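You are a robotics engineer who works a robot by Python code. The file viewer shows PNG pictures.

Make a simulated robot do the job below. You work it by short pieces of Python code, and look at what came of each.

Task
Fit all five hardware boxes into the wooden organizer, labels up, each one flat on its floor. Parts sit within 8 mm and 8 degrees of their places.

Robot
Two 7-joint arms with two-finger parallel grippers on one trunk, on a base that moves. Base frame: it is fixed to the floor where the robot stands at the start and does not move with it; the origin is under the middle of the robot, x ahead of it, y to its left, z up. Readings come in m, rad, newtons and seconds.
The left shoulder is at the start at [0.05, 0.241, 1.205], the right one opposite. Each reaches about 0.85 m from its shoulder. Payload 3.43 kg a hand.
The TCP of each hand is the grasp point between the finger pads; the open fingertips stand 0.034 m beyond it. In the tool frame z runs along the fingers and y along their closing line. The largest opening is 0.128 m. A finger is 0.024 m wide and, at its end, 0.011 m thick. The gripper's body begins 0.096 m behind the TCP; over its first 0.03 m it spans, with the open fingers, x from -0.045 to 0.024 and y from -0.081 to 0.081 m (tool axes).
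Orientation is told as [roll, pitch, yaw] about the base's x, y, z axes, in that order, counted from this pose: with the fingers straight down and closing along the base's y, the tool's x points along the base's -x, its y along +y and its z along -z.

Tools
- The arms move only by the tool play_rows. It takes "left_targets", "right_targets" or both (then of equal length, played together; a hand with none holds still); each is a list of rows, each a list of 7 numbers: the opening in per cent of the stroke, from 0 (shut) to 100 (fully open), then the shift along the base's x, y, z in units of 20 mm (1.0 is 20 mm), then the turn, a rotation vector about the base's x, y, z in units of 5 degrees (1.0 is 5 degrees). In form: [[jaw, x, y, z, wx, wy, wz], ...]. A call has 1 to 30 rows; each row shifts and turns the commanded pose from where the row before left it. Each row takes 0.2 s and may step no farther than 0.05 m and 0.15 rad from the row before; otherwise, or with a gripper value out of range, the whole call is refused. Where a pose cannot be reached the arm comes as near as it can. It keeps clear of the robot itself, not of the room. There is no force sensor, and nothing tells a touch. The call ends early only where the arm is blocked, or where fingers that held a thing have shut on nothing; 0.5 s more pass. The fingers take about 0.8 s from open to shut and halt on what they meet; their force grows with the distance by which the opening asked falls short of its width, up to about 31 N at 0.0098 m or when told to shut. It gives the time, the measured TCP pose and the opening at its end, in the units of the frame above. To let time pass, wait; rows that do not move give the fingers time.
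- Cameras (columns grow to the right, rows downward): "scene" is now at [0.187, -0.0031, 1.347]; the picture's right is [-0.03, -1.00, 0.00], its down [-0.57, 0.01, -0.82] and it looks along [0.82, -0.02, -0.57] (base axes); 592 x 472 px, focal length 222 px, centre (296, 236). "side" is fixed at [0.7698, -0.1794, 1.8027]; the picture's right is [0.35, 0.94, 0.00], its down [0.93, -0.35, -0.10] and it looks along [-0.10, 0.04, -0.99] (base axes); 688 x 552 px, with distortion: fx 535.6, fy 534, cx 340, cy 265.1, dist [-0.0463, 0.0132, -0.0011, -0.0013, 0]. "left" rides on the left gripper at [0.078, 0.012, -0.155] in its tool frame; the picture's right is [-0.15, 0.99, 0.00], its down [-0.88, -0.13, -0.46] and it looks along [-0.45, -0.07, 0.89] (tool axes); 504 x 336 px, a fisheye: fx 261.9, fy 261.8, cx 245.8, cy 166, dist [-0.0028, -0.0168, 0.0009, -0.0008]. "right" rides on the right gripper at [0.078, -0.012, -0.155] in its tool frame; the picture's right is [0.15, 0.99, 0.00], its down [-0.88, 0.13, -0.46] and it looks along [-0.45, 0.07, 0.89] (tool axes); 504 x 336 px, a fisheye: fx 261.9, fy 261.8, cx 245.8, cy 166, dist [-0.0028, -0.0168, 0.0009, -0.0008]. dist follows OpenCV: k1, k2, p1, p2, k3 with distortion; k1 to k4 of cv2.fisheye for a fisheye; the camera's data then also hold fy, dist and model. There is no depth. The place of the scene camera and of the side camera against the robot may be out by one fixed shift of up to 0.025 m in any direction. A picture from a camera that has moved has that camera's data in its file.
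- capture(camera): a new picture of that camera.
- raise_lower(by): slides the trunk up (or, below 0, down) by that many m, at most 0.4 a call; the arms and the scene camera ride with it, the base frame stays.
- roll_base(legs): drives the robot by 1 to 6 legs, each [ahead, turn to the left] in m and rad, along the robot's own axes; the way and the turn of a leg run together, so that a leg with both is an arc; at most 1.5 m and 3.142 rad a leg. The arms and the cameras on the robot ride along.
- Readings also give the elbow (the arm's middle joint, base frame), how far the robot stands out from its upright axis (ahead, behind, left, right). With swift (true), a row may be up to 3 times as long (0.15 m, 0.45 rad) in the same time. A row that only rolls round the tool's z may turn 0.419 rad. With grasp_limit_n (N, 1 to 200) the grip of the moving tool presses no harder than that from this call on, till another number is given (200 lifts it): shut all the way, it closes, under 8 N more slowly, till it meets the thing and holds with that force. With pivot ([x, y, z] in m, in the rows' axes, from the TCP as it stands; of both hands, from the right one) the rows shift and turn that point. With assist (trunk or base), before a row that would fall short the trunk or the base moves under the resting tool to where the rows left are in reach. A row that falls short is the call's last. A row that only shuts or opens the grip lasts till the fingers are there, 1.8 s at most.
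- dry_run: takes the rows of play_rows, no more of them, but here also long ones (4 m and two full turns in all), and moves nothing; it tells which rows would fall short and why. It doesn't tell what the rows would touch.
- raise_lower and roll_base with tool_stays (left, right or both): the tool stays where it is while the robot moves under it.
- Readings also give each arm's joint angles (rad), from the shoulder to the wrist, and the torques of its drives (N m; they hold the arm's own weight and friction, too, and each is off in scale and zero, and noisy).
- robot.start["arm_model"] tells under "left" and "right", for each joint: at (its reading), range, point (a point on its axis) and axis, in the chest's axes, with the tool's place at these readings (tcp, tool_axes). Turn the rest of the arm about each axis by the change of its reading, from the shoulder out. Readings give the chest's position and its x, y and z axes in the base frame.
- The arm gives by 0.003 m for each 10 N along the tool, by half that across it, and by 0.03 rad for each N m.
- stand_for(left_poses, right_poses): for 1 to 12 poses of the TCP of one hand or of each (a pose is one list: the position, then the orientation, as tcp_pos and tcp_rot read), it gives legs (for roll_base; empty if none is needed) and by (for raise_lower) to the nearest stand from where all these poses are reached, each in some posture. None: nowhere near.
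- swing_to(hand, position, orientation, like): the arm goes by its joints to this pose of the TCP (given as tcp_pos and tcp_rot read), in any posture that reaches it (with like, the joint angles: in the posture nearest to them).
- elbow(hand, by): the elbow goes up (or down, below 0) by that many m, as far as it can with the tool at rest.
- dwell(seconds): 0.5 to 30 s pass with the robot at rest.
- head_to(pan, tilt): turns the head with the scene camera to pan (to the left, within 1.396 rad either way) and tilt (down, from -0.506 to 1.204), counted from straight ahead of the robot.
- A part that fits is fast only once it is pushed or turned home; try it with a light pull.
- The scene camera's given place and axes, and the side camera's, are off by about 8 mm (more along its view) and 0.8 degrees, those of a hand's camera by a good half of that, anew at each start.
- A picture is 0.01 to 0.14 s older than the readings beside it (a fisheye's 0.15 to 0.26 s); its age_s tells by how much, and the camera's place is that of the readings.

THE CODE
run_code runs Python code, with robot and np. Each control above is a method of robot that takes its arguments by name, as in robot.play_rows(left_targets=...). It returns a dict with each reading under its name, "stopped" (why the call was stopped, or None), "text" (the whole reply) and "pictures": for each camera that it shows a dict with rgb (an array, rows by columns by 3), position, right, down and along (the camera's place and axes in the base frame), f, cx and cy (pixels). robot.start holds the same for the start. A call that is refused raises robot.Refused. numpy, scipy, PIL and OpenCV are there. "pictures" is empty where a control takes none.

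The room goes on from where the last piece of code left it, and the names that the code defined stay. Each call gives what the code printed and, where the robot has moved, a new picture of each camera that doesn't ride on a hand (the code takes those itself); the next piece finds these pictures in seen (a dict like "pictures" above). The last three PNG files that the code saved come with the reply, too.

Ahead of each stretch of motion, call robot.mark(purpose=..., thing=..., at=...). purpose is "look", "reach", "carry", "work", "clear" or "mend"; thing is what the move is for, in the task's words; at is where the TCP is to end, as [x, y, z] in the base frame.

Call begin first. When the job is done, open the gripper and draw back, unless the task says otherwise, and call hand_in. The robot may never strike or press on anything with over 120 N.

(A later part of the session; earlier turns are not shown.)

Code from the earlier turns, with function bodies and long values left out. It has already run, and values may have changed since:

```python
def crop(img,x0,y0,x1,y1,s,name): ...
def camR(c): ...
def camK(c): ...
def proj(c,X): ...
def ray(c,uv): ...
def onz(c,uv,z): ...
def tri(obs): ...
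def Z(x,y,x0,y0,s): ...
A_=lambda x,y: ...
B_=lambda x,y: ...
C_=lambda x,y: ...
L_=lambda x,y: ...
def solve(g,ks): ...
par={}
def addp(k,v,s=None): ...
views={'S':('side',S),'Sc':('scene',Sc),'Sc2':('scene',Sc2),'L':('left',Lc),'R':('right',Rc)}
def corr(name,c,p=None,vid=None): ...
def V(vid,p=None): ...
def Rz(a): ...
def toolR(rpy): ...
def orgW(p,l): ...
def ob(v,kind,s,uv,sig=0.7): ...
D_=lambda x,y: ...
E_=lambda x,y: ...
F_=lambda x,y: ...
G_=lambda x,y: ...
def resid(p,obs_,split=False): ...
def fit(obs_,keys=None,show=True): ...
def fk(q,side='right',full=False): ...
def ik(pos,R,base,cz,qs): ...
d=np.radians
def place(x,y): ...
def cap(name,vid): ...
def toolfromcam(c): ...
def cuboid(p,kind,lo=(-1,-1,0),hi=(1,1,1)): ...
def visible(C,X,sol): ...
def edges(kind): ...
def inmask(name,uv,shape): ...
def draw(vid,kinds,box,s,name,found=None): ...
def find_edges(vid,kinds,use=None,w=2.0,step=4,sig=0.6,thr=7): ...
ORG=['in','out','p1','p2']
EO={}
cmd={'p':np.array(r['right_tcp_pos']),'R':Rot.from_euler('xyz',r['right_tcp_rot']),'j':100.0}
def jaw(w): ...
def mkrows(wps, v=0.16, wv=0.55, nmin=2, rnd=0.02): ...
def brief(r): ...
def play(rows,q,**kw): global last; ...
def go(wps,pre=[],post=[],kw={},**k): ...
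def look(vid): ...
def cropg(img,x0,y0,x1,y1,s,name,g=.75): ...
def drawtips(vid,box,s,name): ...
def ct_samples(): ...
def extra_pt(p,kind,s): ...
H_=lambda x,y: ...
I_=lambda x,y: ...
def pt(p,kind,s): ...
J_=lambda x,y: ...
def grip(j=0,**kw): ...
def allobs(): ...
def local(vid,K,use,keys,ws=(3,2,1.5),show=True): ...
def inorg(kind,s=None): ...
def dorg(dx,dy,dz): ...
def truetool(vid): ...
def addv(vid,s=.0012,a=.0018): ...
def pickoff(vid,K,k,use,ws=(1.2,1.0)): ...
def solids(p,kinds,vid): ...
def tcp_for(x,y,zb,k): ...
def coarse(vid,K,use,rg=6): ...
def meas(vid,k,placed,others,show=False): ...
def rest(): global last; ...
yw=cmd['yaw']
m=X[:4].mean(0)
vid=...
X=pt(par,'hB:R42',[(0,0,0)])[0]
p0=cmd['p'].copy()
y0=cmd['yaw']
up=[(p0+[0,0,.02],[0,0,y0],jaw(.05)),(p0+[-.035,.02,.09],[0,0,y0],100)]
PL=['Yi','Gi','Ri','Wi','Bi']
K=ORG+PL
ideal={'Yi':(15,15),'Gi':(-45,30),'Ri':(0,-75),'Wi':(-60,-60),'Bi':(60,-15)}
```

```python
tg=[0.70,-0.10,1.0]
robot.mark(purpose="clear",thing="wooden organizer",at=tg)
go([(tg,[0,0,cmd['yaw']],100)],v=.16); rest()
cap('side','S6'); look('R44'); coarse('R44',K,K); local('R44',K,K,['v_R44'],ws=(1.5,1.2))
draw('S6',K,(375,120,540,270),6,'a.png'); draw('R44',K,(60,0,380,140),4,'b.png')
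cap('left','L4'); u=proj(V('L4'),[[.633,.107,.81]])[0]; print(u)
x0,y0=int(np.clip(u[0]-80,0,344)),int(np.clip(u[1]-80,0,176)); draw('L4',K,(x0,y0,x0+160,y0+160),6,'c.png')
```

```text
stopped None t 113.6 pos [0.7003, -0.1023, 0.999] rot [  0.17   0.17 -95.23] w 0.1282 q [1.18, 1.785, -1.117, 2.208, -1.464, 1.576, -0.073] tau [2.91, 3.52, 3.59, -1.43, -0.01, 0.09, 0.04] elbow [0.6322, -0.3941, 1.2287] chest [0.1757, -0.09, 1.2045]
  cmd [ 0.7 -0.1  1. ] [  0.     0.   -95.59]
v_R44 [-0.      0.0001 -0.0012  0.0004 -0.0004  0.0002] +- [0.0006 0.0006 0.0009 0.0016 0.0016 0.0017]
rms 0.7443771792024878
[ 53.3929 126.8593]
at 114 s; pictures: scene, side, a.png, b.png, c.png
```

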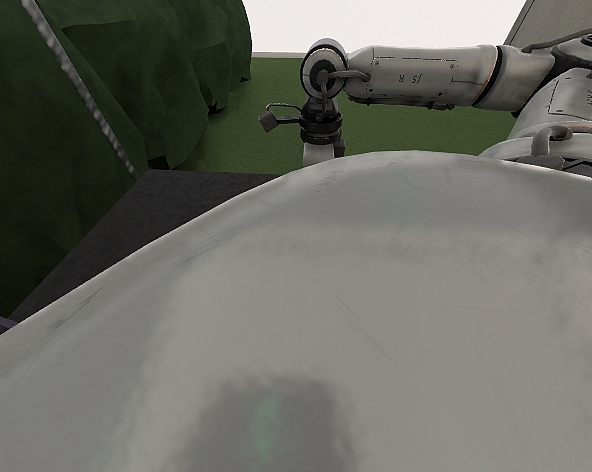

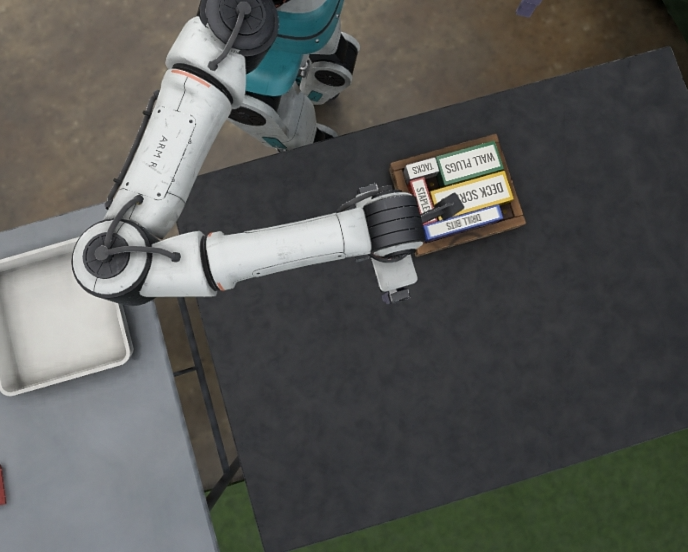

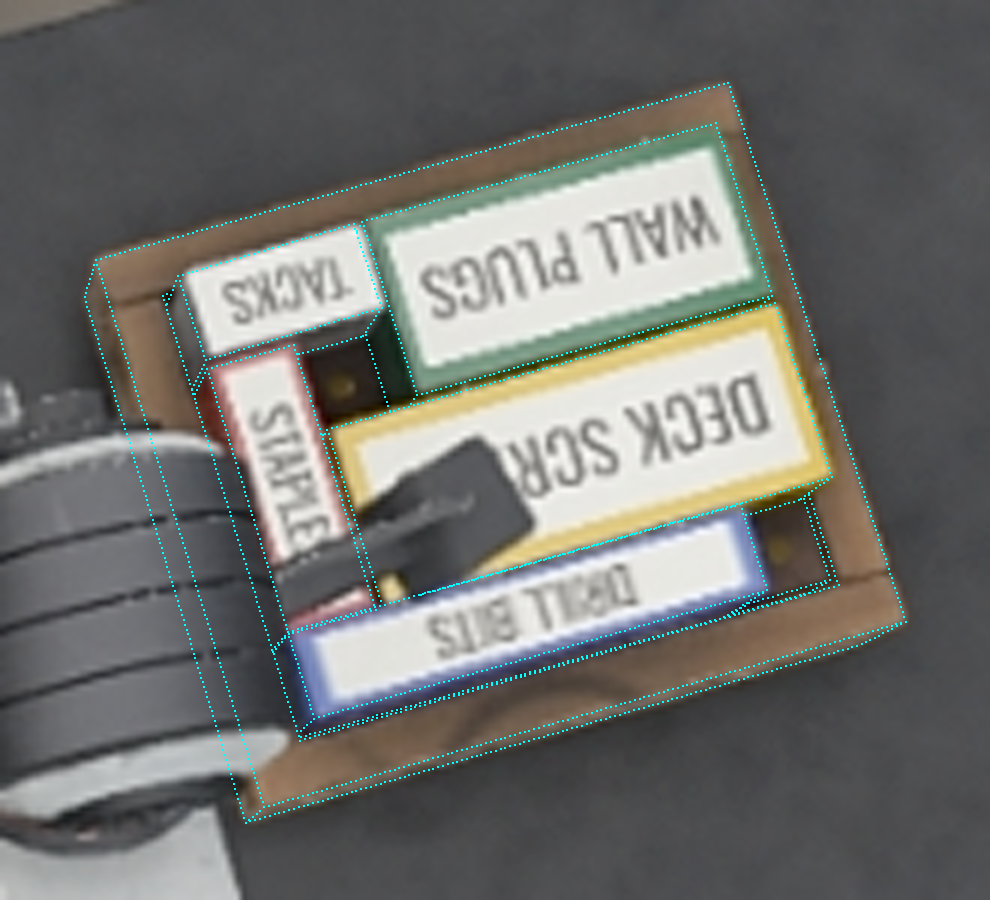

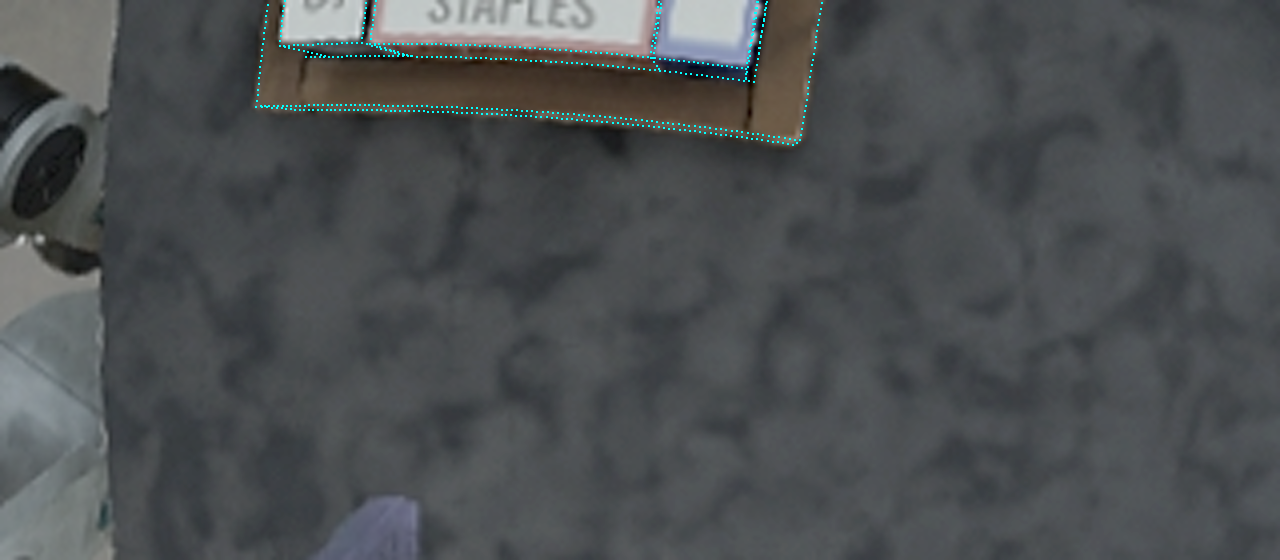

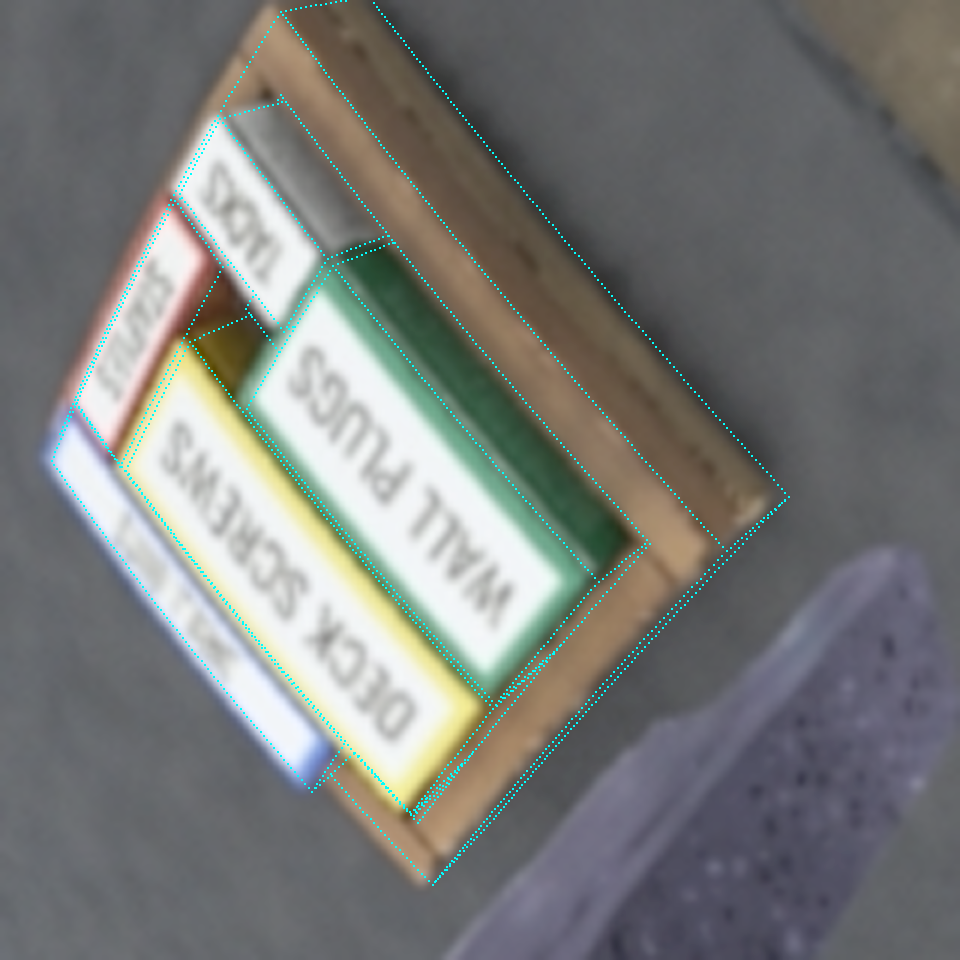

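Request:
hand_in()

```text
Handed in.
```

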